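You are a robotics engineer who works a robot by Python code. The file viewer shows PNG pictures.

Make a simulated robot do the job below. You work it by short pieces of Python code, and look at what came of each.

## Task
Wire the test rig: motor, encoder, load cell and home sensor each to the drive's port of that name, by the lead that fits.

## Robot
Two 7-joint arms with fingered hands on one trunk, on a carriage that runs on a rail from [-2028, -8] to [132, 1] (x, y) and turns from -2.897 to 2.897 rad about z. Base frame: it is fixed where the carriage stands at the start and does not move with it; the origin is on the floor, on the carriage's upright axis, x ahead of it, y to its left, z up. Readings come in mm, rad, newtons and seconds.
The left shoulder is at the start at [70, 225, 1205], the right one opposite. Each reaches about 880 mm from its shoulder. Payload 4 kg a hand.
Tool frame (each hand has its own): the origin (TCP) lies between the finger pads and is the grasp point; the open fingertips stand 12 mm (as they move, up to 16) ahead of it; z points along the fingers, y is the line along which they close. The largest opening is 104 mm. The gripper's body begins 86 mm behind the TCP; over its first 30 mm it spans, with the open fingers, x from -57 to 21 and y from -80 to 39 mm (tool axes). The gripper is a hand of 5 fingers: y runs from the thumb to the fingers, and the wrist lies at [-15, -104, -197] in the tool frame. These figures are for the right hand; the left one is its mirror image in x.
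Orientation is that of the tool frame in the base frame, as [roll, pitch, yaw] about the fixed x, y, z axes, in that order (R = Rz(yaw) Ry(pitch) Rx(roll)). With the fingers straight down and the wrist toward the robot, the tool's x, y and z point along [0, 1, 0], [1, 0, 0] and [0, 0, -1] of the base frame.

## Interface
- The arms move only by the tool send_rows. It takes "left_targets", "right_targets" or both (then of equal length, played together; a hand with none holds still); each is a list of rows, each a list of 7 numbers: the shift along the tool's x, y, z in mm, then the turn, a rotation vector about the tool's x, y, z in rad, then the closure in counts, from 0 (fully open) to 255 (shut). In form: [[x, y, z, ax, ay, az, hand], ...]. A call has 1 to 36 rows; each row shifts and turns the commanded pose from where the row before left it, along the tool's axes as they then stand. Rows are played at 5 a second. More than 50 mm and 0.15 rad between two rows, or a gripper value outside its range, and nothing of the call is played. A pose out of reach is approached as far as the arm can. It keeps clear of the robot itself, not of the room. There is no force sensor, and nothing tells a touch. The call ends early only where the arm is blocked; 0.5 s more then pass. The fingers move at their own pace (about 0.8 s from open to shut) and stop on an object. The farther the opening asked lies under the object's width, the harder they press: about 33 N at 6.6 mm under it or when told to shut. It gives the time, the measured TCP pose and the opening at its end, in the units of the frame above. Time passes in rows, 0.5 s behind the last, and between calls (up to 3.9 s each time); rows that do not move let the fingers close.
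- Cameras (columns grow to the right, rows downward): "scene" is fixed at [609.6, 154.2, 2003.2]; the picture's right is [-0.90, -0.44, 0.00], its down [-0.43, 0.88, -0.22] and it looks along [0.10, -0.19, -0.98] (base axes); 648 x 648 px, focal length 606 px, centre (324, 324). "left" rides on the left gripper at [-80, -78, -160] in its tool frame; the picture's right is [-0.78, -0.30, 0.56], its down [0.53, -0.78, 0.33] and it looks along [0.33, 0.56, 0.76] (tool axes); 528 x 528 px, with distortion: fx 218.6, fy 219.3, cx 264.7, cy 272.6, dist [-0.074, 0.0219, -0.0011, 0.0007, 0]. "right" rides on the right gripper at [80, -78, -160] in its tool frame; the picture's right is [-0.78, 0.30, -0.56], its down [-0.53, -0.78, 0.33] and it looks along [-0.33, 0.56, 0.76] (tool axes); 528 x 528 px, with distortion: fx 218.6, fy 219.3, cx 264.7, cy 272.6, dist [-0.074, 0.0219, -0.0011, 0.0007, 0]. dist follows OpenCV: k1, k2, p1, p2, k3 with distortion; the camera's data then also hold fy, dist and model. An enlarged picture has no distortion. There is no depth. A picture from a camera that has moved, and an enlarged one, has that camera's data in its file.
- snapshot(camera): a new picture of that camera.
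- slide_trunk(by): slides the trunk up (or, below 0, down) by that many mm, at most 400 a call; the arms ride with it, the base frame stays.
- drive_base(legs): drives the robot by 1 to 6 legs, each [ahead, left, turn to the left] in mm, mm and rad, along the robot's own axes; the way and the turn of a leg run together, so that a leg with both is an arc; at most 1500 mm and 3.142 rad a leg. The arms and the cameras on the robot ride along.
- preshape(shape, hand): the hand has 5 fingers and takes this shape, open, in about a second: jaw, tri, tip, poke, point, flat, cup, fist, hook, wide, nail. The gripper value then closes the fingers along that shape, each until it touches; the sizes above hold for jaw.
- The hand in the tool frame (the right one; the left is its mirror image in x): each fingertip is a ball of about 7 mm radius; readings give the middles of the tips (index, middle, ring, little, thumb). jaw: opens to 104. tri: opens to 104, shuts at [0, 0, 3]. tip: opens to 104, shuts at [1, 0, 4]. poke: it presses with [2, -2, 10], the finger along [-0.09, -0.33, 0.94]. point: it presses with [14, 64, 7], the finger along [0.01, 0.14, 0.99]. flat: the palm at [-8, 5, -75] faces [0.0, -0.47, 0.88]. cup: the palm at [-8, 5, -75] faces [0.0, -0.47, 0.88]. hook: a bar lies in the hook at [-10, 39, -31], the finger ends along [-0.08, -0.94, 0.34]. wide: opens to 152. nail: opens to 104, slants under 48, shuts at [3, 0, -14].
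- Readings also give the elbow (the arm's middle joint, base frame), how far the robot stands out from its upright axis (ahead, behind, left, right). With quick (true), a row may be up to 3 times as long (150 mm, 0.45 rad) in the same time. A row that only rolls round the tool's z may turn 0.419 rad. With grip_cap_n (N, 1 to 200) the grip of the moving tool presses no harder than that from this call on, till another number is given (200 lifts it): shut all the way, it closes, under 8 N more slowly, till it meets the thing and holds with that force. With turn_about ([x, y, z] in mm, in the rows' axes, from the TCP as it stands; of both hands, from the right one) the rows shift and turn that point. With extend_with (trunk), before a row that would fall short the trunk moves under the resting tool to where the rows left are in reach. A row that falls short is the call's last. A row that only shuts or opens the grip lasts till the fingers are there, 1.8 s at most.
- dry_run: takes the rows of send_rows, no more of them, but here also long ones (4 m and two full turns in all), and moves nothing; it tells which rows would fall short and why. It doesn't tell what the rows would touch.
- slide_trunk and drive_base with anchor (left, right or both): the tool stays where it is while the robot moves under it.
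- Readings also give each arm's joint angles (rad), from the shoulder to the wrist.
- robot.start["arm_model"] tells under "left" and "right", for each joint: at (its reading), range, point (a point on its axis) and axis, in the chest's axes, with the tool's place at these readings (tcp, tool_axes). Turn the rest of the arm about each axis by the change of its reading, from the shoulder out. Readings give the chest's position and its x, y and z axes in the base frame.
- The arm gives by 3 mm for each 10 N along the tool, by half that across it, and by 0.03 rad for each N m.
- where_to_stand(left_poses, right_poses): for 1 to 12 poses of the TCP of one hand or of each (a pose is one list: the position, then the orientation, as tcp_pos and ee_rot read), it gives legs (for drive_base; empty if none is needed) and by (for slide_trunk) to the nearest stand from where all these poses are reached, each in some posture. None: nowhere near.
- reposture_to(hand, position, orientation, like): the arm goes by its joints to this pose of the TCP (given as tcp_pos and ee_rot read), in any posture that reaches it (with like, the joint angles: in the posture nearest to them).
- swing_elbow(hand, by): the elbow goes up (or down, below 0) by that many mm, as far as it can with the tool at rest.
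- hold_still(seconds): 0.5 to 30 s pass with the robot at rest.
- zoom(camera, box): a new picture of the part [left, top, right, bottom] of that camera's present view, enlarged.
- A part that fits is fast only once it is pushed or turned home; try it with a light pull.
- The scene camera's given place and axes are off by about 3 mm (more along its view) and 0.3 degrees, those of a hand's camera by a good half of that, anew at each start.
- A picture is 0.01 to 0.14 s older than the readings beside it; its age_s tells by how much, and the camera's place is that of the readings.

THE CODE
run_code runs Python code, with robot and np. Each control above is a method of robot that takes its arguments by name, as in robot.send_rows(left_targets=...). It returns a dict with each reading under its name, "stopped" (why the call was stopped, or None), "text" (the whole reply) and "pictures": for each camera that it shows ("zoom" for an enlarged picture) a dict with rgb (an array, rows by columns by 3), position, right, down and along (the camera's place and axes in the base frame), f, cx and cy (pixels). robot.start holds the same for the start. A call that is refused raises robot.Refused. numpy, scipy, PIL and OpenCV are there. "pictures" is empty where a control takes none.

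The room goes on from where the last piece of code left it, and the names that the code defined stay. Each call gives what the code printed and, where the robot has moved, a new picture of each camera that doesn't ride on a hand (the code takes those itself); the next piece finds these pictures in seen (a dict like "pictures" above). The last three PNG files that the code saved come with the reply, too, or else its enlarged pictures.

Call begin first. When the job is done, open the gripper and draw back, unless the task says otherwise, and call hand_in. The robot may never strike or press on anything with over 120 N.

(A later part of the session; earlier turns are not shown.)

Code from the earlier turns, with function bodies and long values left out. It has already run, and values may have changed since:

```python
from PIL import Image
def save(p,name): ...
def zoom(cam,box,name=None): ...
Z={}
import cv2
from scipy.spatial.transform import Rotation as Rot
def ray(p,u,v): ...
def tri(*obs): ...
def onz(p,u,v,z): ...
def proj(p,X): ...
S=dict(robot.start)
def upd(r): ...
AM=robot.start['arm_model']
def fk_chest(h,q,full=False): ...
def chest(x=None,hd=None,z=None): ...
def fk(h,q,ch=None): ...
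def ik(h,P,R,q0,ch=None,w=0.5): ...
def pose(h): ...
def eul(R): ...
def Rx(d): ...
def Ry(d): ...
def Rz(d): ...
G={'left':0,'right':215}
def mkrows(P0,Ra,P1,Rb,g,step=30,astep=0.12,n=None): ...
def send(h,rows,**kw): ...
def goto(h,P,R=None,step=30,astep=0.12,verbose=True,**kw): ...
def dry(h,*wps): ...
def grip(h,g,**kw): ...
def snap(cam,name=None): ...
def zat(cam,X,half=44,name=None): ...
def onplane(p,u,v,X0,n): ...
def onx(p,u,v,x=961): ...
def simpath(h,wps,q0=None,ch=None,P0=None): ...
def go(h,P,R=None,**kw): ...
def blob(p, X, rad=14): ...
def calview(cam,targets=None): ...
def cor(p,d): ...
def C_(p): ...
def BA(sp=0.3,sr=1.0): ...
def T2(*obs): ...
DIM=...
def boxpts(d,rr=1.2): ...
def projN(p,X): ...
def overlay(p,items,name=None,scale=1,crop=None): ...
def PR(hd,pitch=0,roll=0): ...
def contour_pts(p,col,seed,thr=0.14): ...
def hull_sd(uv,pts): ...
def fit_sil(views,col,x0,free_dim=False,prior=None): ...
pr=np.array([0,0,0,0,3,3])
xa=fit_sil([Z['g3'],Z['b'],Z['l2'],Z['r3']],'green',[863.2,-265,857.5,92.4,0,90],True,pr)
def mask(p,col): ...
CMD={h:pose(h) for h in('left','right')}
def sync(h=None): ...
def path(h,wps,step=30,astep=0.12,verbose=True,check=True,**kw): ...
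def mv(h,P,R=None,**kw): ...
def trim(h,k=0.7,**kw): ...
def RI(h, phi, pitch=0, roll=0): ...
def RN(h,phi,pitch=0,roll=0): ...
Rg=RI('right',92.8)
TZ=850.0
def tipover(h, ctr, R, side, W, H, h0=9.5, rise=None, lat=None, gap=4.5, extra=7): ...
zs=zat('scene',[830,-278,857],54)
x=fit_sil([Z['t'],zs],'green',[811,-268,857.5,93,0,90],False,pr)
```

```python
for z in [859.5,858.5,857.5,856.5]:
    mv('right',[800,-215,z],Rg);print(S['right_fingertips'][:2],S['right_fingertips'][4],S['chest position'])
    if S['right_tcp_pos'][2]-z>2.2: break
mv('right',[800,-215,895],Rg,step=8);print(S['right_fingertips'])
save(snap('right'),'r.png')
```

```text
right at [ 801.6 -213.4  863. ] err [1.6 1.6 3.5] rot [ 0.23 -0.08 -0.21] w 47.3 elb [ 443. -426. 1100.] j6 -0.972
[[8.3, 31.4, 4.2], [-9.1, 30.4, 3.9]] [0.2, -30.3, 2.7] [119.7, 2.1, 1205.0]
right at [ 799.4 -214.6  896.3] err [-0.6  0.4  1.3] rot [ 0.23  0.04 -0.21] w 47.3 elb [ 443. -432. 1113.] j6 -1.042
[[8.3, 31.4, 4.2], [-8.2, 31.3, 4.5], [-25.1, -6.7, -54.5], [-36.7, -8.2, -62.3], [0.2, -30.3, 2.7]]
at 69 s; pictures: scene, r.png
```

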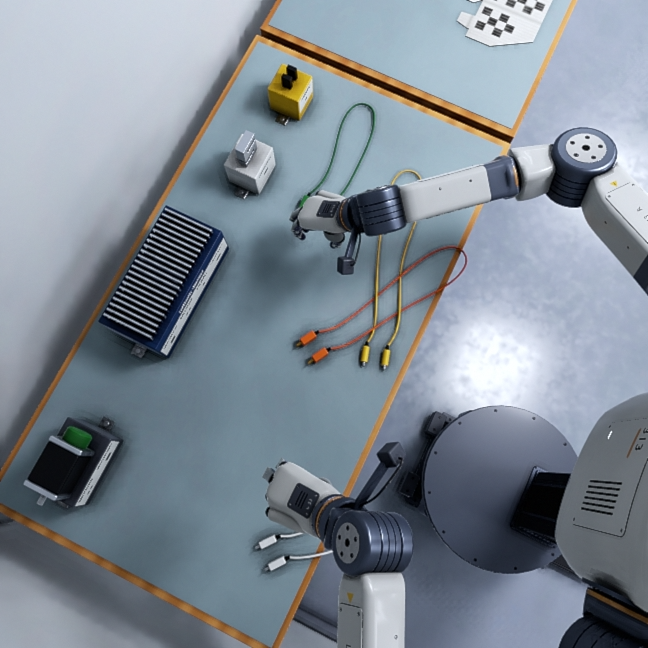

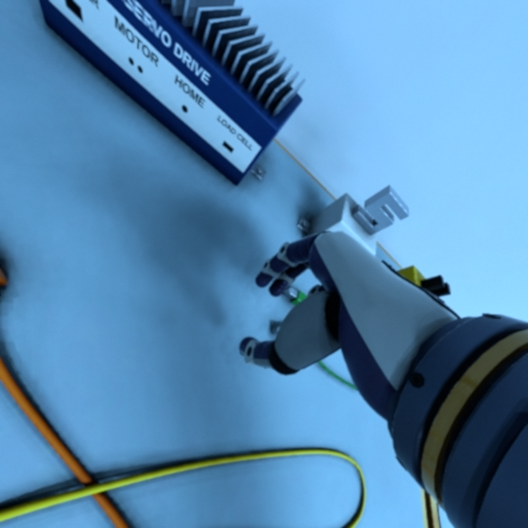

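```python
TZ=849.7
def montage(ims,name,cols=2,size=400):
    ims=[cv2.resize(np.ascontiguousarray(i),(size,size),interpolation=cv2.INTER_AREA) for i in ims]
    while len(ims)%cols: ims.append(np.zeros_like(ims[0]))
    Image.fromarray(np.vstack([np.hstack(ims[i:i+cols]) for i in range(0,len(ims),cols)])).save(name)
def rollpath(W,H,h0,n=6):
    # ball centre (lateral from pivot, height) for a plug of present height W, width H rolled without slip
    out=[]
    for th in np.radians(np.linspace(0,90,n+1)):
        s=max(h0-7*th,0.5);c,sn=np.cos(th),np.sin(th)
        out.append((-H*c+s*sn-7*c,H*sn+s*c+7*sn))
    return np.array(out)
def tipover(h,ctr,R,side,W,H,h0=12,low=1.0,gap=4.5,extra=9,pics=None):
    ft=np.array(S[h+'_fingertips']);b=(ft[0]+ft[1])/2 if side=='f' else ft[4]
    d=-R[:,1] if side=='f' else R[:,1];d=d*[1,1,0];d/=np.linalg.norm(d)
    c=np.array([ctr[0],ctr[1],TZ])+d*H/2;up=np.array([0,0,1.])
    T=lambda s,z:c+d*s+up*z-R@b
    rp=rollpath(W,H,h0);rp[:,1]-=low*np.array([1,1,1,1,.7,.2,-.6])
    path(h,[(T(rp[0,0]-gap,45),R)]);trim(h,verbose=False)
    path(h,[(T(rp[0,0]-gap,rp[0,1]+6),R,6),(T(rp[0,0]-gap,rp[0,1]),R,2)])
    ims=[]
    def pic():
        if pics: ims.append(zat(h,c+up*7,44)['rgb'])
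    pic()
    path(h,[(T(*p),R,1.5) for p in rp[:4]]);pic()
    path(h,[(T(*p),R,1.5) for p in rp[4:]]+[(T(rp[-1,0]+extra,rp[-1,1]),R,1.5)]);pic()
    path(h,[(T(rp[-1,0]+extra,48),R,6)]);pic()
    if pics: montage(ims,pics)
print(rollpath(15,14,12))
c=x[:3]-PR(x[3])@[14.6,0,0]
tipover('right',c,RI('right',x[3]),'f',15,14,pics='a.png')
```

```text
[[-21.    12.  ]
 [-17.65  15.26]
 [-14.02  17.72]
 [-10.25  19.45]
 [ -6.46  20.52]
 [ -2.69  21.02]
 [  1.    21.  ]]
right at [ 800.8 -279.6  900.9] err [0.45 2.02 1.85] rot [0.22 0.12 0.04] w 47.3 elb [ 417. -463. 1124.] j6 -0.934
right at [ 799.1 -283.1  864.1] err [-1.25 -1.48 -0.95] rot [0.1  0.1  0.04] w 47.3 elb [ 418. -459. 1108.] j6 -0.869
right at [ 783.5 -284.   872.5] err [-1.7  -0.64  0.  ] rot [0.1  0.1  0.04] w 47.3 elb [ 406. -468. 1113.] j6 -0.894
right at [ 763.7 -286.   875. ] err [-1.38 -0.33 -0.65] rot [ 0.07 -0.14 -0.19] w 47.3 elb [ 394. -482. 1114.] j6 -0.911
right at [ 763.3 -287.3  901.8] err [-1.78 -1.63 -0.25] rot [ 0.1   0.16 -0.13] w 46.9 elb [ 393. -486. 1126.] j6 -0.951
at 80 s; pictures: scene, a.png
```

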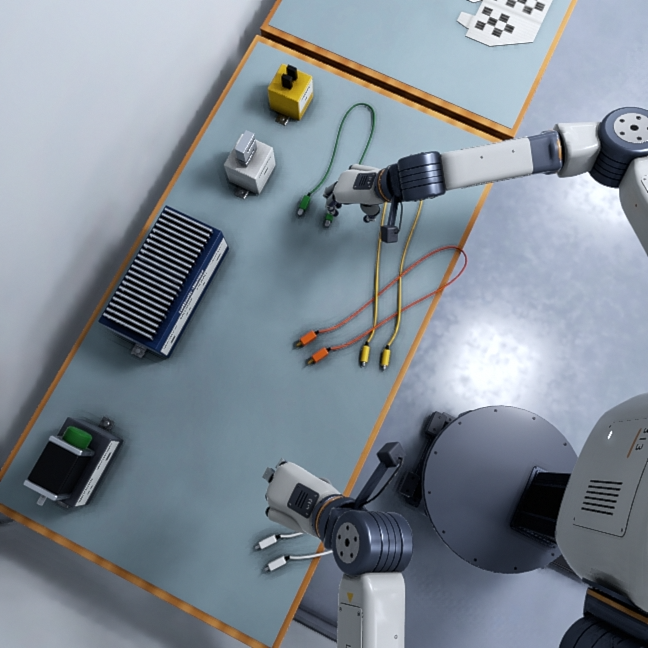

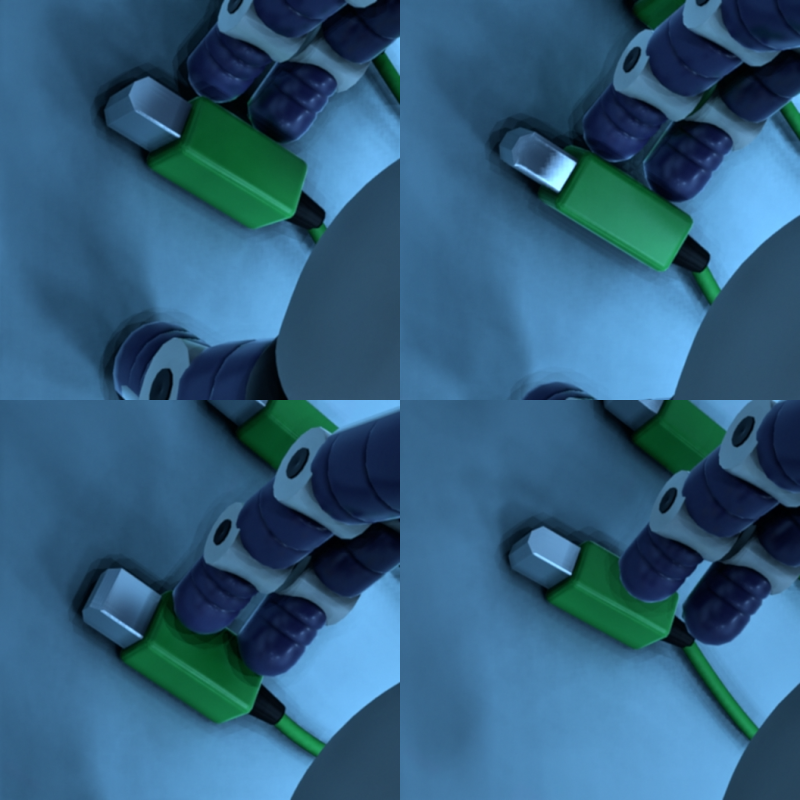

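```python
mv('right',[770,-330,905],Rg)
Z['t']=zat('right',[820,-278,857],44);zs=zat('scene',[830,-330,857],54,'b.png')
x=fit_sil([Z['t'],zs],'green',[803,-268,857.5,96,0,90],False,pr)
overlay(Z['t'],[(x[:3],PR(*x[3:6]),DIM['green'])],'a.png');0
```

```text
right at [ 769.3 -331.7  904.9] err [-0.7 -1.7 -0.1] rot [0.11 0.04 0.02] w 46.9 elb [ 381. -495. 1130.] j6 -0.935
fit [ 804.55 -266.72  860.11   99.98    0.     89.99] med res 0.12
at 81 s; pictures: scene, b.png, a.png
```

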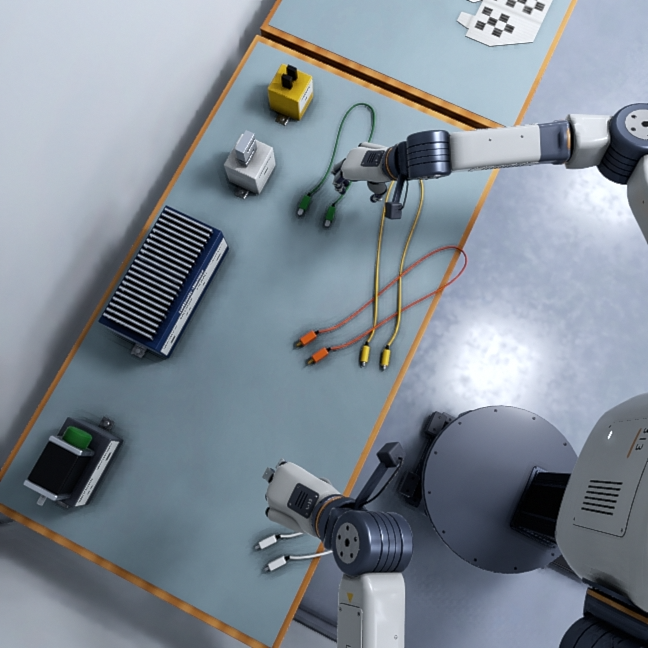

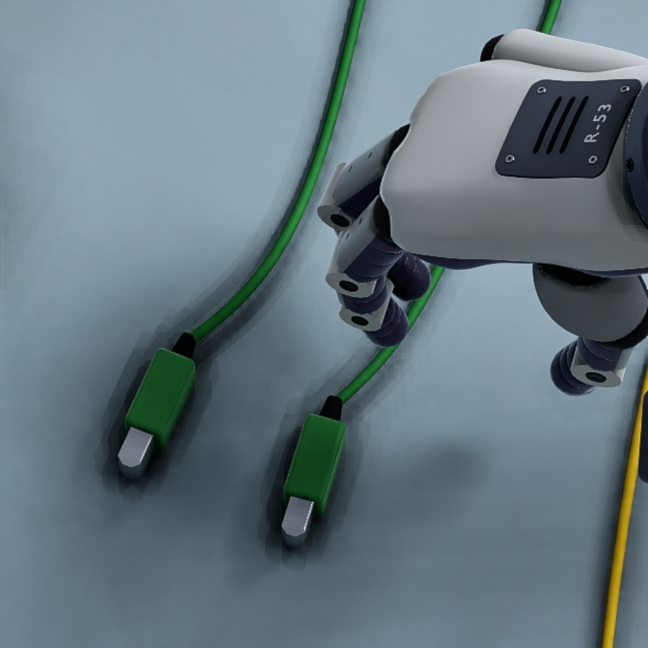

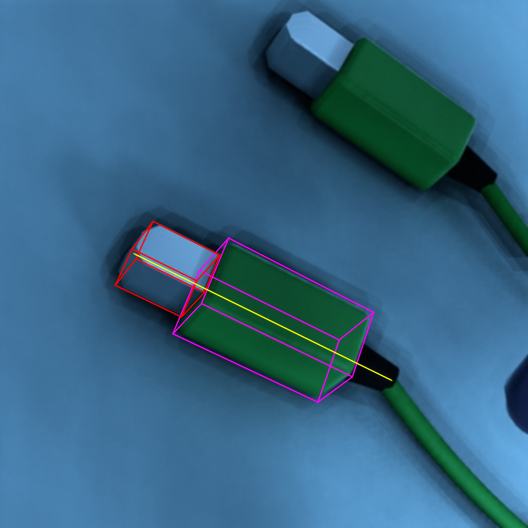

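```python
def RT(h,phi,pitch,roll):
    # tool orientation for plug heading phi; roll>0 lays the hand over toward the fingers' side (about the plug axis); pitch leans the hand back along the plug
    s=1 if h=='right' else -1
    B=np.diag([1,-1,-1.]) if h=='right' else np.diag([-1,1,-1.])
    return Rz(phi)@Rx(s*roll)@Ry(-pitch)@B
Ri=RT('right',0,9,80);print(Ri)
grip('right',215)
wps=[([780,-250,980],RT('right',80,0,10)),([820,-50,980],Ri)]
print(simpath('right',wps))
dry('right',*wps)
```

```text
[[ 0.99  0.    0.16]
 [-0.15 -0.17  0.97]
 [ 0.03 -0.98 -0.17]]
right width 16.7 [[8.9, 15.0, 4.4], [-8.7, 16.3, 4.2], [-25.1, -6.7, -54.5], [-36.7, -8.2, -62.3], [-0.2, -16.3, 3.6]]
{'err': np.float64(0.0), 'elb_ymax': -346, 'elb_zmin': 1079, 'wr_ymax': -222, 'elb': array([ 481.13, -346.11, 1079.21]), 'q': array([ 1.12,  0.41, -0.92,  1.05,  1.59, -1.27,  2.12])}
17 every row is in reach
right fingertips at the last pose, as now bent (base frame): [[830.0, -49.0, 964.0], [812.0, -47.0, 964.0], [787.0, -97.0, 995.0], [775.0, -102.0, 997.0], [821.0, -43.0, 995.0]]
at 82 s; pictures: scene
```

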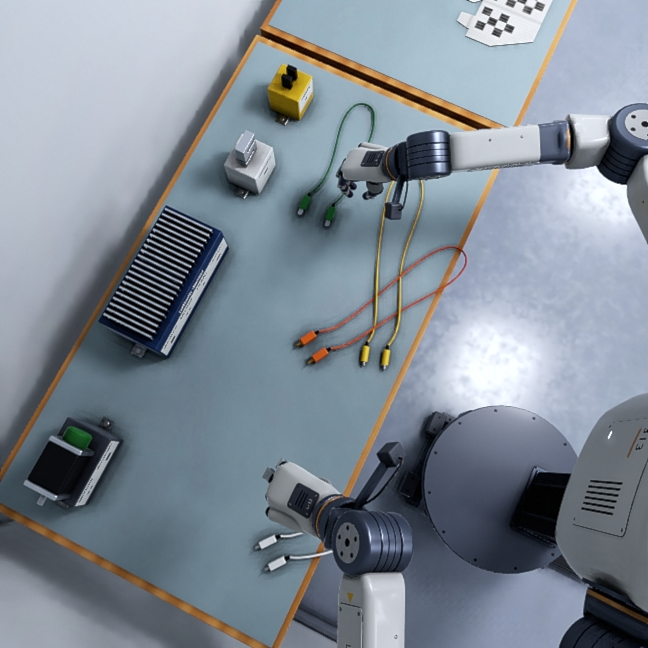

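```python
path('right',[([770,-330,980],None)]+wps)
mv('right',[820,-30,925],Ri,step=10)
print(S['right_joint angles'])
pl=snap('left');Z['h1']=zat('left',[815,-110,940],90,'a.png');Z['h2']=zat('scene',[815,-110,940],90,'b.png')
```

```text
right at [818.3 -50.  979.2] err [-1.7  0.  -0.8] rot [ 0.22 -0.14  0.05] w 15.9 elb [ 480. -345. 1078.] j6 -1.269
right at [820.3 -31.3 923.7] err [ 0.3 -1.3 -1.3] rot [ 0.16 -0.19  0.22] w 15.9 elb [ 478. -326. 1056.] j6 -1.196
[1.054, 0.347, -0.934, 0.965, 1.567, -1.196, 2.044]
at 89 s; pictures: scene, a.png, b.png
```

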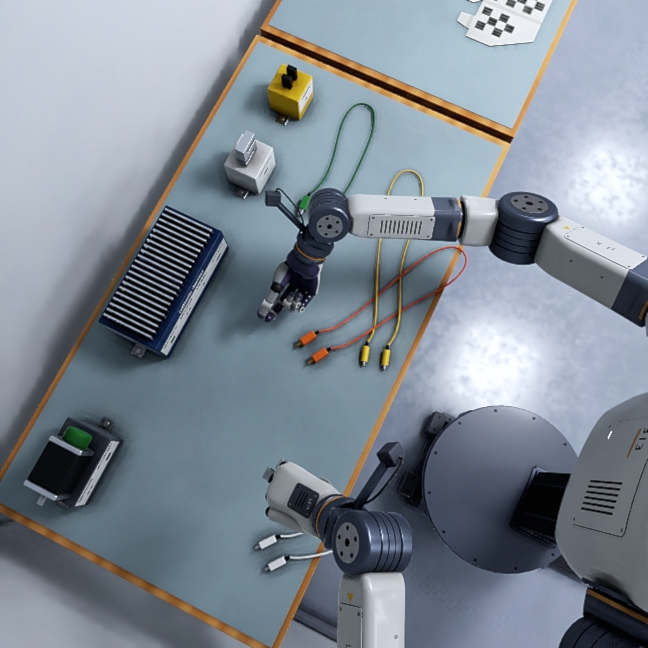

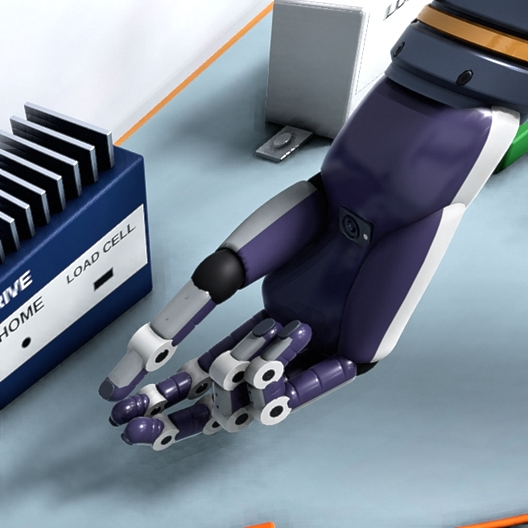

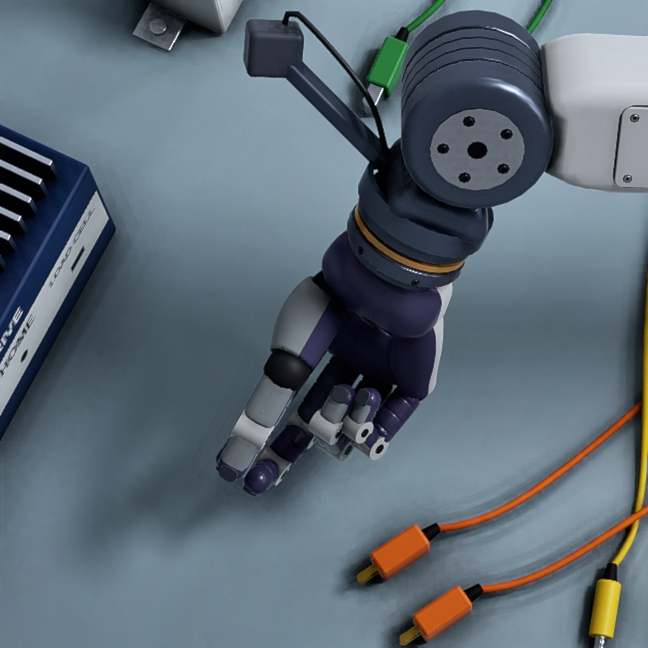

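```python
Pt,Rt=pose('right')
def tool(X): return Rt.T@(X-Pt)
for n,uv,xt in [('midDIP',(163,440),-16),('midPIP',(213,424),-17),('ringPIP',(241,417),-35),('litPIP',(277,412),-50),('litMCP',(365,368),-52)]:
    print(n,tool(onplane(C_(Z['h1']),*uv,Pt+Rt[:,0]*xt,Rt[:,0])))
X,e=T2((Z['h1'],277,412),(Z['h2'],379,449));print('litPIP',tool(X),e)
X,e=T2((Z['h1'],267,375),(Z['h2'],364,433));print('litDIP',tool(X),e)
print('fin top',*T2((Z['drv'],426,162),(Z['f'],385,103),(Z['h1'],112,130)))
print('drive top corner',*T2((Z['drv'],457,165),(Z['f'],424,123),(Z['h1'],143,155)))
print('LC top',*T2((Z['e'],190,425),(Z['r3'],281,80)),'LC body',*T2((Z['e'],243,534),(Z['r3'],213,141)))
print('cam body',[tool(onz(C_(Z['h2']),*uv,(Pt+Rt@[80,-78,-160])[2]+15)) for uv in [(250,18),(303,25),(297,72),(245,70)]])
for z in [905,898,895,893,891,889,887.5,886,884.5,883]:
    r=mv('right',[820,-30,z],Ri,step=4)
    if S['right_tcp_pos'][2]-z>1.5: print(r['text'][:200]);break
mv('right',[820,-30,925],Ri,step=10)
```

```text
midDIP [-16.    29.63  -1.57]
midPIP [-17.    42.86 -26.08]
ringPIP [-35.    26.47 -33.36]
litPIP [-50.    18.81 -43.12]
litMCP [-52.    24.76 -78.73]
litPIP [-52.59  15.16 -42.47] [0.38 0.38]
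litDIP [-44.26  -4.86 -44.32] [0.77 0.77]
fin top [ 969.04 -116.59  963.84] [1.53 2.26 0.85]
drive top corner [ 960.04 -128.99  942.  ] [1.08 1.43 0.73]
LC top [ 985.98 -274.09  963.27] [4.38 4.38] LC body [ 958.17 -260.9   915.57] [0.97 0.97]
cam body [array([  99.75,  -90.04, -175.13]), array([  77.15,  -88.79, -186.47]), array([  65.64,  -92.65, -165.94]), array([  86.25,  -94.25, -152.91])]
right at [819.8 -29.8 905.2] err [-0.2  0.2  0.2] rot [ 0.21 -0.25  0.05] w 15.9 elb [ 475. -321. 1049.] j6 -1.176
right at [819.6 -30.9 897.4] err [-0.4 -0.9 -0.6] rot [ 0.21 -0.2   0.11] w 15.9 elb [ 476. -316. 1045.] j6 -1.169
right at [819.2 -31.2 896.4] err [-0.8 -1.2  1.4] rot [ 0.33 -0.21  0.11] w 15.8 elb [ 475. -316. 1044.] j6 -1.168
right at [818.8 -30.5 894.5] err [-1.2 -0.5  1.5] rot [-0.01 -0.16 -0.02] w 15.7 elb [ 475. -316. 1044.] j6 -1.168
right at [819.3 -30.4 894.4] err [-0.7 -0.4  3.4] rot [-0.31 -0.23  0.03] w 15.7 elb [ 479. -318. 1047.] j6 -1.168
t: 92.6
left_tcp_pos: [620.7, 201.0, 1078.2]
left_ee_rot: [-3.136, -0.002, 1.572]
left_width: 24.3
left_shape: tri
left_fingertips: [[-8.0, 19.7, 4.5], [9.0, 20.0, 4.0], [25.5, -7.2, -55.4], [36.8, -8
right at [818.7 -29.9 924.3] err [-1.3  0.1 -0.7] rot [-0.07 -0.15  0.1 ] w 16.4 elb [ 479. -326. 1058.] j6 -1.189
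at 94 s; pictures: scene
```

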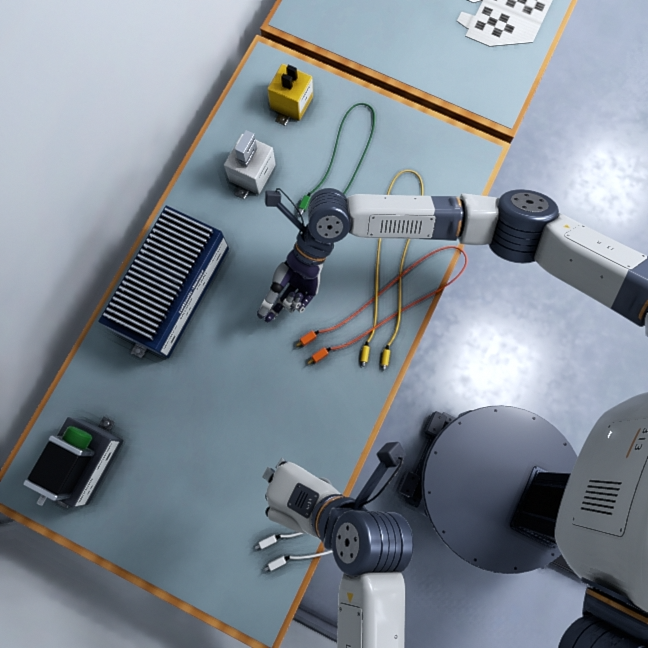

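```python
BM={'right':np.diag([1,-1,-1.]),'left':np.diag([-1,1,-1.])}
SG={'right':1,'left':-1}
def HO(h,phi,nu,roll,pitch): return Rz(phi)@Ry(-nu)@Rx(SG[h]*roll)@Ry(-pitch)@BM[h]
def margin(h,q):
    rg=np.array(AM[h]['range']);return np.round(np.minimum(q-rg[:,0],rg[:,1]-q),2)
for O,phi,nu in [([720,-30,950],0,15),([720,-30,950],-15,15),([680,0,960],0,20),([700,-30,950],15,20)]:
    O=np.array(O,float)
    a=simpath('right',[([860,-273,950],RT('right',93,-30,0)),([860,-273,862],RT('right',93,-30,0)),([860,-273,950],RT('right',93,-30,0)),(O,HO('right',phi,nu,45,-30))])
    b=simpath('left',[(O+[-40,80,60],HO('left',phi,nu,45,20)),(O,HO('left',phi,nu,45,20))])
    print(O,phi,nu);print('  A',a,margin('right',a['q']));print('  B',b,margin('left',b['q']))
```

```text
[720. -30. 950.] 0 15
  A {'err': np.float64(0.0), 'elb_ymax': -284, 'elb_zmin': 1085, 'wr_ymax': -82, 'elb': array([ 513.4 , -293.74, 1124.13]), 'q': array([ 1.3 ,  0.26, -1.2 ,  1.12,  1.36, -1.78,  2.03])} [1.66 0.66 1.37 1.09 1.51 0.23 0.97]
  B {'err': np.float64(0.0), 'elb_ymax': 491, 'elb_zmin': 1043, 'wr_ymax': 204, 'elb': array([ 477.12,  313.1 , 1043.21]), 'q': array([ 1.03,  0.32, -1.16,  1.75,  0.62, -1.56,  2.98])} [1.93 0.72 1.4  0.76 2.24 0.45 0.02]
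[720. -30. 950.] -15 15
  A {'err': np.float64(0.0), 'elb_ymax': -284, 'elb_zmin': 1085, 'wr_ymax': -89, 'elb': array([ 507.03, -306.13, 1111.4 ]), 'q': array([ 1.26,  0.29, -1.14,  1.22,  1.33, -1.78,  2.33])} [1.71 0.7  1.42 1.18 1.53 0.23 0.68]
  B {'err': np.float64(0.0), 'elb_ymax': 490, 'elb_zmin': 1177, 'wr_ymax': 204, 'elb': array([ 504.52,  354.42, 1177.16]), 'q': array([ 1.49,  0.45, -1.71,  1.74,  1.01, -1.07,  2.98])} [1.48 0.85 0.85 0.78 1.85 0.94 0.02]
[680.   0. 960.] 0 20
  A {'err': np.float64(0.0), 'elb_ymax': -284, 'elb_zmin': 1085, 'wr_ymax': -52, 'elb': array([ 507.73, -307.18, 1114.76]), 'q': array([ 1.27,  0.3 , -1.2 ,  1.4 ,  1.32, -1.77,  2.23])} [1.69 0.7  1.37 1.12 1.54 0.24 0.77]
  B {'err': np.float64(0.0), 'elb_ymax': 496, 'elb_zmin': 1013, 'wr_ymax': 209, 'elb': array([ 446.55,  342.33, 1013.21]), 'q': array([ 0.9 ,  0.4 , -1.09,  1.99,  0.47, -1.64,  2.98])} [2.05 0.81 1.48 0.52 2.39 0.36 0.02]
[700. -30. 950.] 15 20
  A {'err': np.float64(0.0), 'elb_ymax': -284, 'elb_zmin': 1085, 'wr_ymax': -77, 'elb': array([ 509.86, -311.64, 1127.38]), 'q': array([ 1.31,  0.31, -1.25,  1.26,  1.35, -1.73,  1.85])} [1.65 0.71 1.31 1.23 1.51 0.28 1.15]
  B {'err': np.float64(5.4), 'elb_ymax': 494, 'elb_zmin': 961, 'wr_ymax': 205, 'elb': array([427.98, 241.99, 961.4 ]), 'q': array([ 0.74,  0.1 , -0.93,  1.81,  0.12, -1.83,  2.98])} [1.89 0.5  1.63 0.7  2.75 0.17 0.02]
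at 94 s; pictures: none, as the robot has not moved
```

```python
qa0=a['q'];qb0=np.array([1.49,0.45,-1.5,1.74,0.8,-1.3,2.3])
for hd in (0,-15):
  ch=chest(120,np.radians(hd),1230)
  for O in ([700,-30,950],):
    for ra in (60,75,90):
      for phi in (-30,-15,0,15):
        for nu in (0,15):
            qa,ea=ik('right',np.array(O,float),HO('right',phi,nu,ra,-30),qa0,ch);qb,eb=ik('left',np.array(O,float)+[-15,0,0],HO('left',phi,nu,90-ra,20),qb0,ch)
            m=min(margin('right',qa).min(),margin('left',qb).min())
            if ea<1 and eb<1 and m>0.15: print(hd,O,'ra',ra,'phi',phi,'nu',nu,margin('right',qa)[3:],margin('left',qb)[3:],np.round(fk('left',qb,ch)[2][3]),np.round(fk('right',qa,ch)[2][3]))
```

```text
0 [700, -30, 950] ra 60 phi -30 nu 0 [1.19 1.29 0.47 0.56] [0.88 1.81 0.51 0.45] [ 511.  314. 1157.] [ 472. -358. 1094.]
0 [700, -30, 950] ra 60 phi -30 nu 15 [0.99 1.53 0.52 0.46] [0.69 2.1  0.65 0.3 ] [ 493.  347. 1133.] [ 466. -370. 1094.]
0 [700, -30, 950] ra 60 phi -15 nu 0 [1.09 1.26 0.34 0.88] [0.89 1.84 0.4  0.17] [ 513.  297. 1150.] [ 490. -328. 1107.]
0 [700, -30, 950] ra 75 phi -30 nu 0 [1.11 1.24 0.67 0.73] [0.88 1.95 0.34 0.39] [ 521.  277. 1167.] [ 442. -384. 1065.]
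0 [700, -30, 950] ra 75 phi -30 nu 15 [0.93 1.48 0.74 0.65] [0.7  2.24 0.41 0.22] [ 508.  307. 1141.] [ 436. -397. 1069.]
0 [700, -30, 950] ra 75 phi -15 nu 0 [1.14 1.17 0.48 1.04] [0.96 1.93 0.21 0.17] [ 522.  251. 1160.] [ 467. -352. 1078.]
0 [700, -30, 950] ra 90 phi -30 nu 0 [1.09 1.16 0.83 0.96] [0.92 2.08 0.17 0.37] [ 525.  236. 1172.] [ 411. -393. 1033.]
0 [700, -30, 950] ra 90 phi -30 nu 15 [0.94 1.36 0.94 0.93] [0.77 2.34 0.19 0.19] [ 518.  260. 1146.] [ 407. -408. 1042.]
-15 [700, -30, 950] ra 60 phi -30 nu 0 [0.91 1.34 0.42 0.75] [0.63 1.8  0.5  0.3 ] [ 556.  326. 1167.] [ 439. -310. 1110.]
-15 [700, -30, 950] ra 75 phi -30 nu 0 [1.03 1.29 0.59 0.88] [0.63 1.93 0.28 0.24] [ 571.  283. 1171.] [ 414. -339. 1075.]
at 94 s; pictures: none, as the robot has not moved
```

```python
BN={'left':BM['right'],'right':BM['left']}
def HN(h,phi,nu,roll,pitch):
    # natural grasp (index side toward the cord); roll about the plug axis, right-handed, as for the plug
    return Rz(phi)@Ry(-nu)@Rx(roll)@Ry(-pitch)@BN[h]
qb0=np.array([1.49,0.6,-1.5,1.74,1.2,-0.8,0.3])
for hd in (0,-15):
  ch=chest(120,np.radians(hd),1230)
  for O in ([700,-30,960],):
    for ra in (60,75,90):
      for phi in (-30,-15,0,20):
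        for nu in (0,15):
            qa,ea=ik('right',np.array(O,float),HO('right',phi,nu,ra,-45),qa0,ch);qb,eb=ik('left',np.array(O,float)+[-15,0,0],HN('left',phi,nu,ra-90,50),qb0,ch)
            m=min(margin('right',qa).min(),margin('left',qb).min())
            if ea<1 and eb<1 and m>0.15: print(hd,O,'ra',ra,'phi',phi,'nu',nu,margin('right',qa)[3:],np.round(qb,2),np.round(fk('left',qb,ch)[2][3]),np.round(fk('right',qa,ch)[2][3]))
for hd,y in [(-15,386),(-15,322),(0,84),(-10,24),(-15,-95),(-30,-295)]:
    ch=chest(125,np.radians(hd),1150)
    qb,eb=ik('left',np.array([935,y,890.]),HN('left',0,0,0,50),qb0,ch);print(hd,y,round(eb,1),np.round(qb,2),np.round(fk('left',qb,ch)[2][3]))
```

```text
0 [700, -30, 960] ra 60 phi -30 nu 0 [0.99 1.18 0.27 0.87] [ 1.42  0.61 -1.98  1.56  0.5   0.53  0.07] [ 474.  406. 1180.] [ 494. -319. 1108.]
0 [700, -30, 960] ra 60 phi -30 nu 15 [1.24 1.34 0.38 0.75] [ 1.22  0.64 -1.79  1.53  0.47  0.62 -0.22] [ 455.  413. 1128.] [ 488. -342. 1113.]
0 [700, -30, 960] ra 60 phi -15 nu 15 [1.07 1.33 0.29 1.07] [ 0.91  0.69 -1.43  1.72  0.58  0.24 -0.51] [ 408.  426. 1063.] [ 501. -315. 1125.]
0 [700, -30, 960] ra 60 phi 0 nu 15 [0.89 1.35 0.21 1.38] [ 0.46  0.53 -0.93  1.85  0.18 -0.12 -0.44] [335. 382. 964.] [ 513. -282. 1139.]
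0 [700, -30, 960] ra 75 phi -30 nu 0 [1.1  1.13 0.43 1.02] [ 1.6   0.57 -2.12  1.66  0.51  0.32  0.  ] [ 486.  394. 1229.] [ 470. -347. 1080.]
0 [700, -30, 960] ra 75 phi -30 nu 15 [1.16 1.3  0.55 0.95] [ 1.32  0.67 -1.84  1.68  0.46  0.33 -0.33] [ 458.  421. 1155.] [ 464. -369. 1088.]
0 [700, -30, 960] ra 75 phi -15 nu 0 [0.8  1.15 0.24 1.34] [ 1.28  0.67 -1.7   1.83  0.64 -0.13 -0.26] [ 456.  421. 1148.] [ 497. -299. 1103.]
0 [700, -30, 960] ra 75 phi -15 nu 15 [1.11 1.26 0.41 1.27] [ 0.92  0.69 -1.39  1.84  0.35 -0.1  -0.42] [ 412.  425. 1067.] [ 485. -337. 1101.]
0 [700, -30, 960] ra 75 phi 0 nu 15 [0.86 1.26 0.27 1.59] [ 0.76  0.6  -1.26  1.94 -0.17 -0.46 -0.01] [ 395.  402. 1023.] [ 504. -296. 1118.]
0 [700, -30, 960] ra 90 phi -30 nu 0 [1.14 1.07 0.56 1.23] [ 1.16  0.63 -1.42  1.75  1.56 -0.54 -1.5 ] [ 454.  408. 1117.] [ 446. -360. 1051.]
0 [700, -30, 960] ra 90 phi -30 nu 15 [1.15 1.23 0.69 1.2 ] [ 1.38  0.66 -1.86  1.8   0.46  0.01 -0.44] [ 464.  419. 1172.] [ 441. -381. 1061.]
0 [700, -30, 960] ra 90 phi -15 nu 0 [0.81 1.06 0.31 1.52] [ 1.43  0.6  -1.8   1.87  0.68 -0.38 -0.31] [ 478.  401. 1184.] [ 482. -310. 1077.]
0 [700, -30, 960] ra 90 phi -15 nu 15 [1.08 1.17 0.49 1.51] [ 1.11  0.65 -1.56  1.93  0.18 -0.4  -0.27] [ 443.  415. 1105.] [ 469. -344. 1075.]
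0 [700, -30, 960] ra 90 phi 0 nu 15 [0.76 1.17 0.29 1.83] [ 1.14  0.56 -1.64  1.98 -0.09 -0.78  0.08] [ 461.  388. 1103.] [ 498. -293. 1100.]
-15 [700, -30, 960] ra 60 phi -30 nu 0 [0.34 1.3  0.22 1.19] [ 1.33  1.02 -1.89  1.78  0.51  0.45 -0.03] [ 498.  422. 1178.] [ 461. -233. 1154.]
-15 [700, -30, 960] ra 60 phi -30 nu 15 [0.84 1.39 0.36 0.96] [ 1.07  1.03 -1.67  1.75  0.55  0.58 -0.37] [ 481.  427. 1136.] [ 451. -292. 1133.]
-15 [700, -30, 960] ra 60 phi -15 nu 15 [0.55 1.4  0.28 1.33] [ 0.52  0.98 -1.03  1.92  0.69  0.21 -0.69] [ 422.  435. 1059.] [ 462. -247. 1156.]
-15 [700, -30, 960] ra 75 phi -30 nu 0 [0.62 1.21 0.36 1.24] [ 1.58  0.99 -2.1   1.89  0.5   0.22 -0.09] [ 511.  413. 1221.] [ 445. -285. 1111.]
-15 [700, -30, 960] ra 75 phi -30 nu 15 [0.96 1.34 0.5  1.12] [ 1.13  1.06 -1.66  1.89  0.51  0.26 -0.46] [ 479.  435. 1150.] [ 433. -323. 1104.]
-15 [700, -30, 960] ra 75 phi -15 nu 15 [0.63 1.32 0.37 1.5 ] [ 0.53  0.97 -0.99  2.04  0.18 -0.15 -0.32] [ 425.  433. 1058.] [ 453. -275. 1131.]
-15 [700, -30, 960] ra 90 phi -30 nu 0 [0.71 1.14 0.47 1.41] [ 1.33  1.02 -1.7   1.97  1.45 -0.29 -1.25] [ 501.  419. 1182.] [ 427. -305. 1079.]
-15 [700, -30, 960] ra 90 phi -30 nu 15 [0.98 1.27 0.61 1.35] [ 1.16  1.06 -1.64  2.01  0.38 -0.08 -0.47] [ 482.  433. 1156.] [ 415. -335. 1075.]
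-15 [700, -30, 960] ra 90 phi -15 nu 15 [0.58 1.23 0.42 1.74] [ 0.96  1.   -1.45  2.13 -0.04 -0.47 -0.06] [ 477.  423. 1117.] [ 445. -281. 1112.]
-15 386 0.0 [ 1.65  1.04 -2.34  0.76  0.22  0.83  0.36] [ 504.  427. 1151.]
-15 322 0.0 [ 1.02  1.08 -1.03  0.98  2.22 -0.76 -2.21] [ 476.  441. 1067.]
0 84 0.0 [ 1.23  0.35 -1.23  0.9   1.64 -0.57 -1.64] [ 504.  325. 1047.]
-10 24 0.0 [ 1.29  0.57 -1.44  1.13  1.47 -0.42 -1.23] [ 543.  325. 1070.]
-15 -95 0.0 [ 1.48  0.43 -1.8   1.07  1.23 -0.28 -0.66] [ 587.  239. 1115.]
-30 -295 0.0 [ 1.46  0.31 -1.79  0.84  0.97 -0.38 -0.3 ] [ 624.   69. 1109.]
at 94 s; pictures: none, as the robot has not moved
```

```python
upd(robot.preshape(shape='tip',hand='right'));upd(robot.preshape(shape='tip',hand='left'))
G['right']=175;G['left']=175
grip('left',175)
def PIN(h):
    ft=np.array(S[h+'_fingertips']);return (ft[0]+ft[4])/2
Ra=RT('right',93,-45,0)
path('right',[([820,-60,990],Ri),([840,-200,1000],RT('right',60,-20,30)),([863,-272,920],Ra)])
print(S['right_fingertips'],S['right_joint angles'])
Z['t']=zat('right',[863,-278,857],44);save(snap('right'),'r.png')
overlay(Z['t'],[(xa[:3],PR(*xa[3:6]),DIM['green'])],'a.png');0
```

```text
left width 31.2 [[0.1, 22.1, 4.3], [9.4, -3.9, -47.3], [25.5, -7.2, -55.4], [36.0, -7.9, -62.4], [0.4, -24.5, 3.7]]
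Traceback (most recent call last):
  File "code33", line 8, in <module>
    path('right',[([820,-60,990],Ri),([840,-200,1000],RT('right',60,-20,30)),([863,-272,920],Ra)])
    ~~~~^^^^^^^^^^^^^^^^^^^^^^^^^^^^^^^^^^^^^^^^^^^^^^^^^^^^^^^^^^^^^^^^^^^^^^^^^^^^^^^^^^^^^^^^^^
  File "code21", line 13, in path
    if s['err']>3 or s['elb_ymax']>505 or s['wr_ymax']>510 or s['elb_zmin']<960: raise Exception('unsafe/unreachable %s'%s)
                                                                                 ^^^^^^^^^^^^^^^^^^^^^^^^^^^^^^^^^^^^^^^^^^
Exception: unsafe/unreachable {'err': np.float64(19.9), 'elb_ymax': -190, 'elb_zmin': 1070, 'wr_ymax': -136, 'elb': array([ 505.45, -338.77, 1147.19]), 'q': array([ 1.4 ,  0.4 , -1.69,  1.1 ,  0.51, -1.32,  0.66])}
at 98 s; pictures: scene
```

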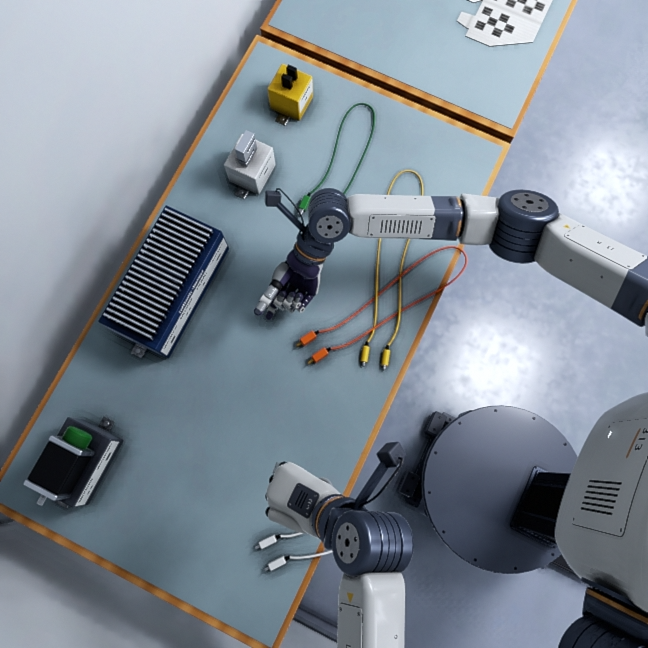

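```python
path('right',[([790,-60,990],Ri),([780,-220,1000],RT('right',70,-15,20)),([863,-272,920],Ra)])
print(S['right_fingertips'],S['right_joint angles'])
Z['t']=zat('right',[863,-278,857],44);save(snap('right'),'r.png')
overlay(Z['t'],[(xa[:3],PR(*xa[3:6]),DIM['green'])],'a.png');0
```

```text
right at [ 862.6 -273.4  920.6] err [-0.4 -1.4  0.6] rot [-0.15  0.02  0.08] w 33.0 elb [ 508. -335. 1156.] j6 -1.299
[[0.0, 23.1, 4.1], [-8.6, -4.7, -47.2], [-25.1, -6.7, -54.5], [-36.4, -8.5, -61.2], [0.6, -24.7, 3.0]] [1.422, 0.393, -1.747, 1.098, 0.543, -1.299, 0.684]
at 106 s; pictures: scene, r.png, a.png
```

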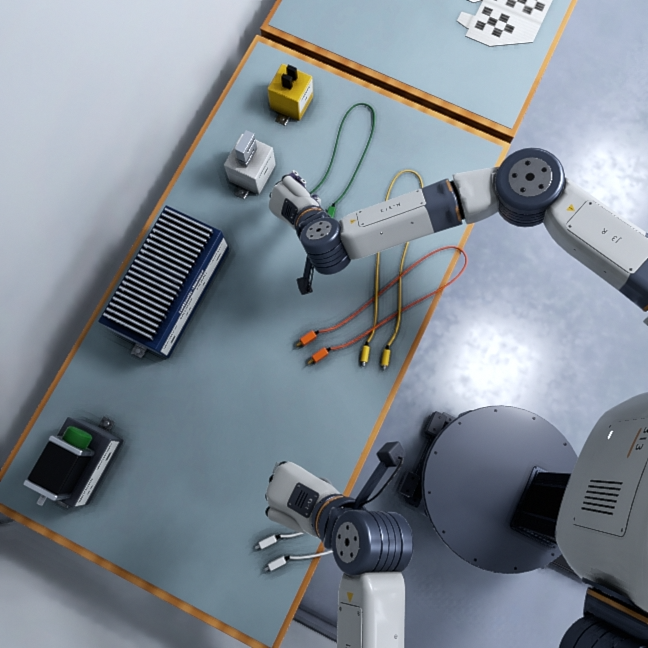

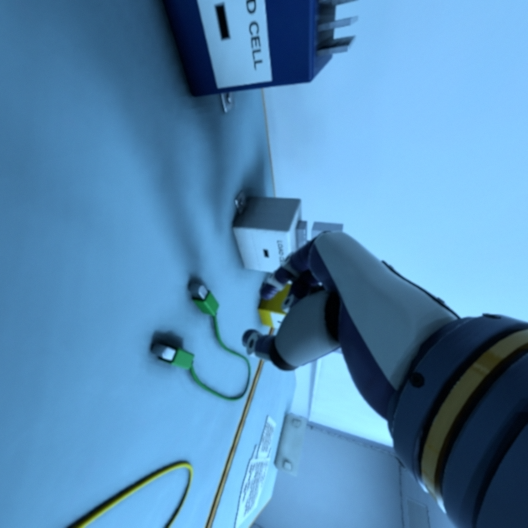

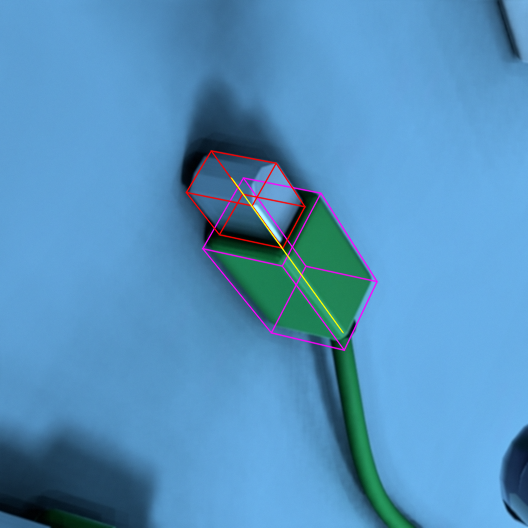

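```python
PP=np.array([1.0,0,3.3])
def PPh(h): return PP*[1 if h=='right' else -1,1,1]
tgt=xa[:3]+PR(xa[3])@[-7.5,0,0];tgt[2]=858.6
P=tgt-Ra@PPh('right')
mv('right',P+[0,0,18],Ra,step=10);trim('right')
mv('right',P,Ra,step=3)
i1=zat('right',tgt,44)
grip('right',215);grip('right',255)
i2=zat('right',tgt,44)
mv('right',P+[0,0,40],Ra,step=6)
i3=zat('right',tgt+[0,0,40],44)
overlay(i3,[(xa[:3]+pose('right')[0]-i2['tool'][0],PR(*xa[3:6]),DIM['green'])],'b.png')
montage([i1['rgb'],i2['rgb']],'a.png')
```

```text
right at [ 863.1 -272.3  879.5] err [-0.31 -1.02 -0.14] rot [ 0.13  0.07 -0.07] w 33.0 elb [ 508. -325. 1138.] j6 -1.239
right at [ 863.1 -272.2  879.7] err [-0.31 -0.92  0.06] rot [ 0.13  0.07 -0.07] w 33.0 elb [ 508. -325. 1138.] j6 -1.239
right at [ 863.7 -270.8  861.6] err [ 0.29  0.48 -0.04] rot [ 0.13  0.07 -0.07] w 33.0 elb [ 506. -318. 1129.] j6 -1.215
right width 15.5 [[1.0, 10.5, 3.1], [-9.4, -2.9, -52.6], [-24.5, -6.8, -60.1], [-36.9, -8.1, -65.5], [0.7, -14.1, 2.6]]
right width 12.0 [[1.0, 10.5, 3.1], [-8.6, -1.8, -57.7], [-25.1, -5.4, -65.7], [-36.9, -4.7, -69.7], [0.0, -12.4, 0.8]]
right at [ 863.4 -271.4  901.9] err [-0.01 -0.12  0.26] rot [-0.26 -0.16  0.02] w 12.0 elb [ 509. -331. 1150.] j6 -1.271
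at 114 s; pictures: scene, b.png, a.png
```

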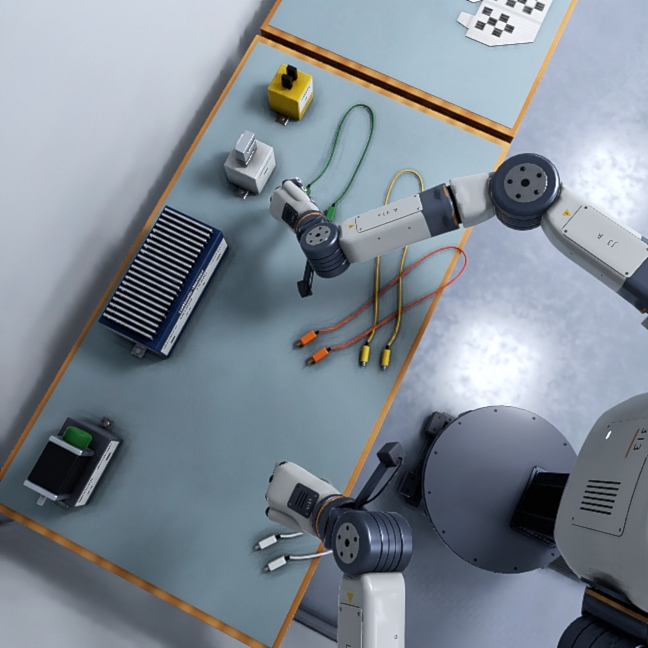

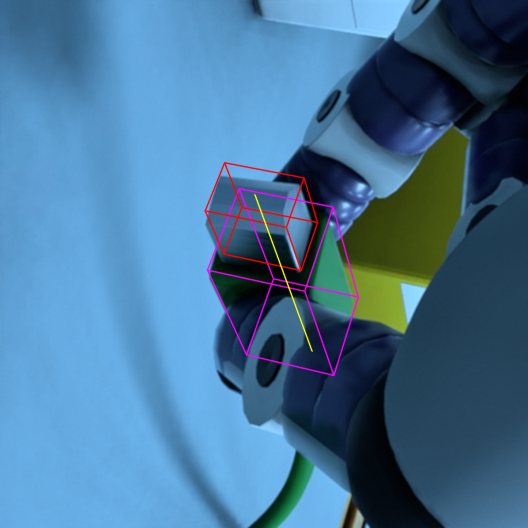

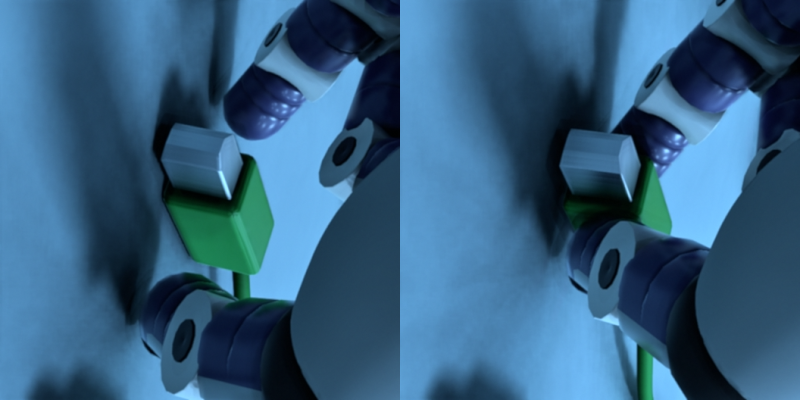

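```python
HP=np.array([700,-30,965.]);hphi,hnu,hra=-15,10,85
Rh=HO('right',hphi,hnu,hra,-45)
wps=[([850,-260,960],Ra),([770,-160,975],HO('right',50,5,30,-45)),(HP,Rh)]
print(simpath('right',wps));dry('right',*wps)
path('right',wps,step=20,astep=0.09)
print(S['right_joint angles'],S['right_fingertips'])
Z['tl']=zat('left',HP,44,'a.png');Z['ts']=zat('scene',HP,54,'b.png');Z['tr']=zat('right',HP,44,'c.png')
```

```text
{'err': np.float64(49.3), 'elb_ymax': -142, 'elb_zmin': 1148, 'wr_ymax': -64, 'elb': array([ 522.63, -193.31, 1147.62]), 'q': array([ 1.37, -0.04, -0.96,  0.05,  1.63, -1.87,  1.07])}
19 every row is in reach
right fingertips at the last pose, as now bent (base frame): [[700.0, -28.0, 955.0], [720.0, -84.0, 977.0], [708.0, -98.0, 981.0], [700.0, -108.0, 981.0], [697.0, -28.0, 977.0]]
Traceback (most recent call last):
  File "code36", line 6, in <module>
    path('right',wps,step=20,astep=0.09)
    ~~~~^^^^^^^^^^^^^^^^^^^^^^^^^^^^^^^^
  File "code21", line 13, in path
    if s['err']>3 or s['elb_ymax']>505 or s['wr_ymax']>510 or s['elb_zmin']<960: raise Exception('unsafe/unreachable %s'%s)
                                                                                 ^^^^^^^^^^^^^^^^^^^^^^^^^^^^^^^^^^^^^^^^^^
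Exception: unsafe/unreachable {'err': np.float64(49.3), 'elb_ymax': -142, 'elb_zmin': 1148, 'wr_ymax': -64, 'elb': array([ 522.63, -193.31, 1147.62]), 'q': array([ 1.37, -0.04, -0.96,  0.05,  1.63, -1.87,  1.07])}
at 114 s; pictures: scene
```

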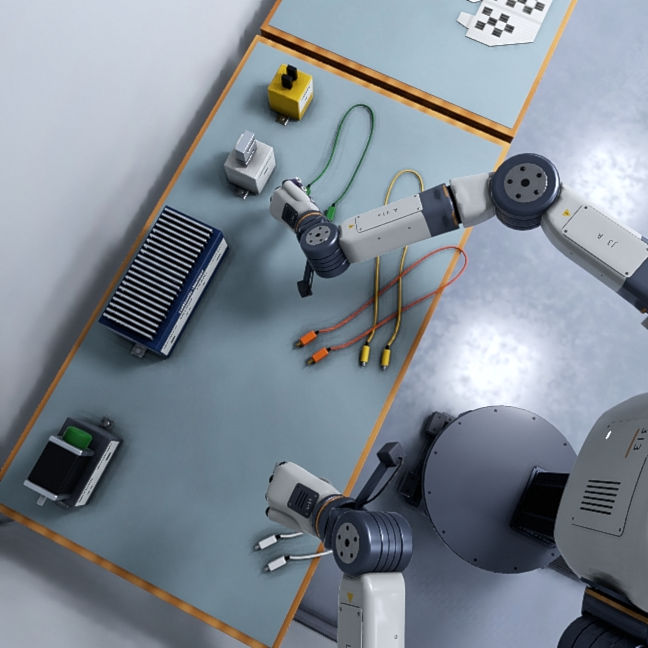

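```python
wps=[([840,-260,955],Ra),([730,-200,975],HO('right',75,5,25,-45)),([690,-110,975],HO('right',35,10,60,-45)),(HP,Rh)]
print(simpath('right',wps))
path('right',wps,step=20,astep=0.09)
print(S['right_joint angles'],S['right_fingertips'])
Z['tl']=zat('left',HP,44,'a.png');Z['ts']=zat('scene',HP,54,'b.png');Z['tr']=zat('right',HP,44,'c.png')
```

```text
{'err': np.float64(0.0), 'elb_ymax': -255, 'elb_zmin': 1100, 'wr_ymax': -83, 'elb': array([ 487.05, -350.32, 1100.18]), 'q': array([ 1.22,  0.43, -1.2 ,  1.07,  1.93, -1.52,  1.59])}
right at [699.7 -30.1 965.7] err [-0.3 -0.1  0.7] rot [-0.04 -0.08 -0.16] w 11.9 elb [ 487. -354. 1103.] j6 -1.503
[1.213, 0.44, -1.206, 1.082, 1.927, -1.503, 1.587] [[1.0, 10.5, 3.1], [-7.7, -1.7, -57.9], [-25.1, -4.0, -65.1], [-36.9, -4.7, -69.7], [0.4, -11.7, 1.2]]
at 120 s; pictures: scene, a.png, b.png, c.png
```

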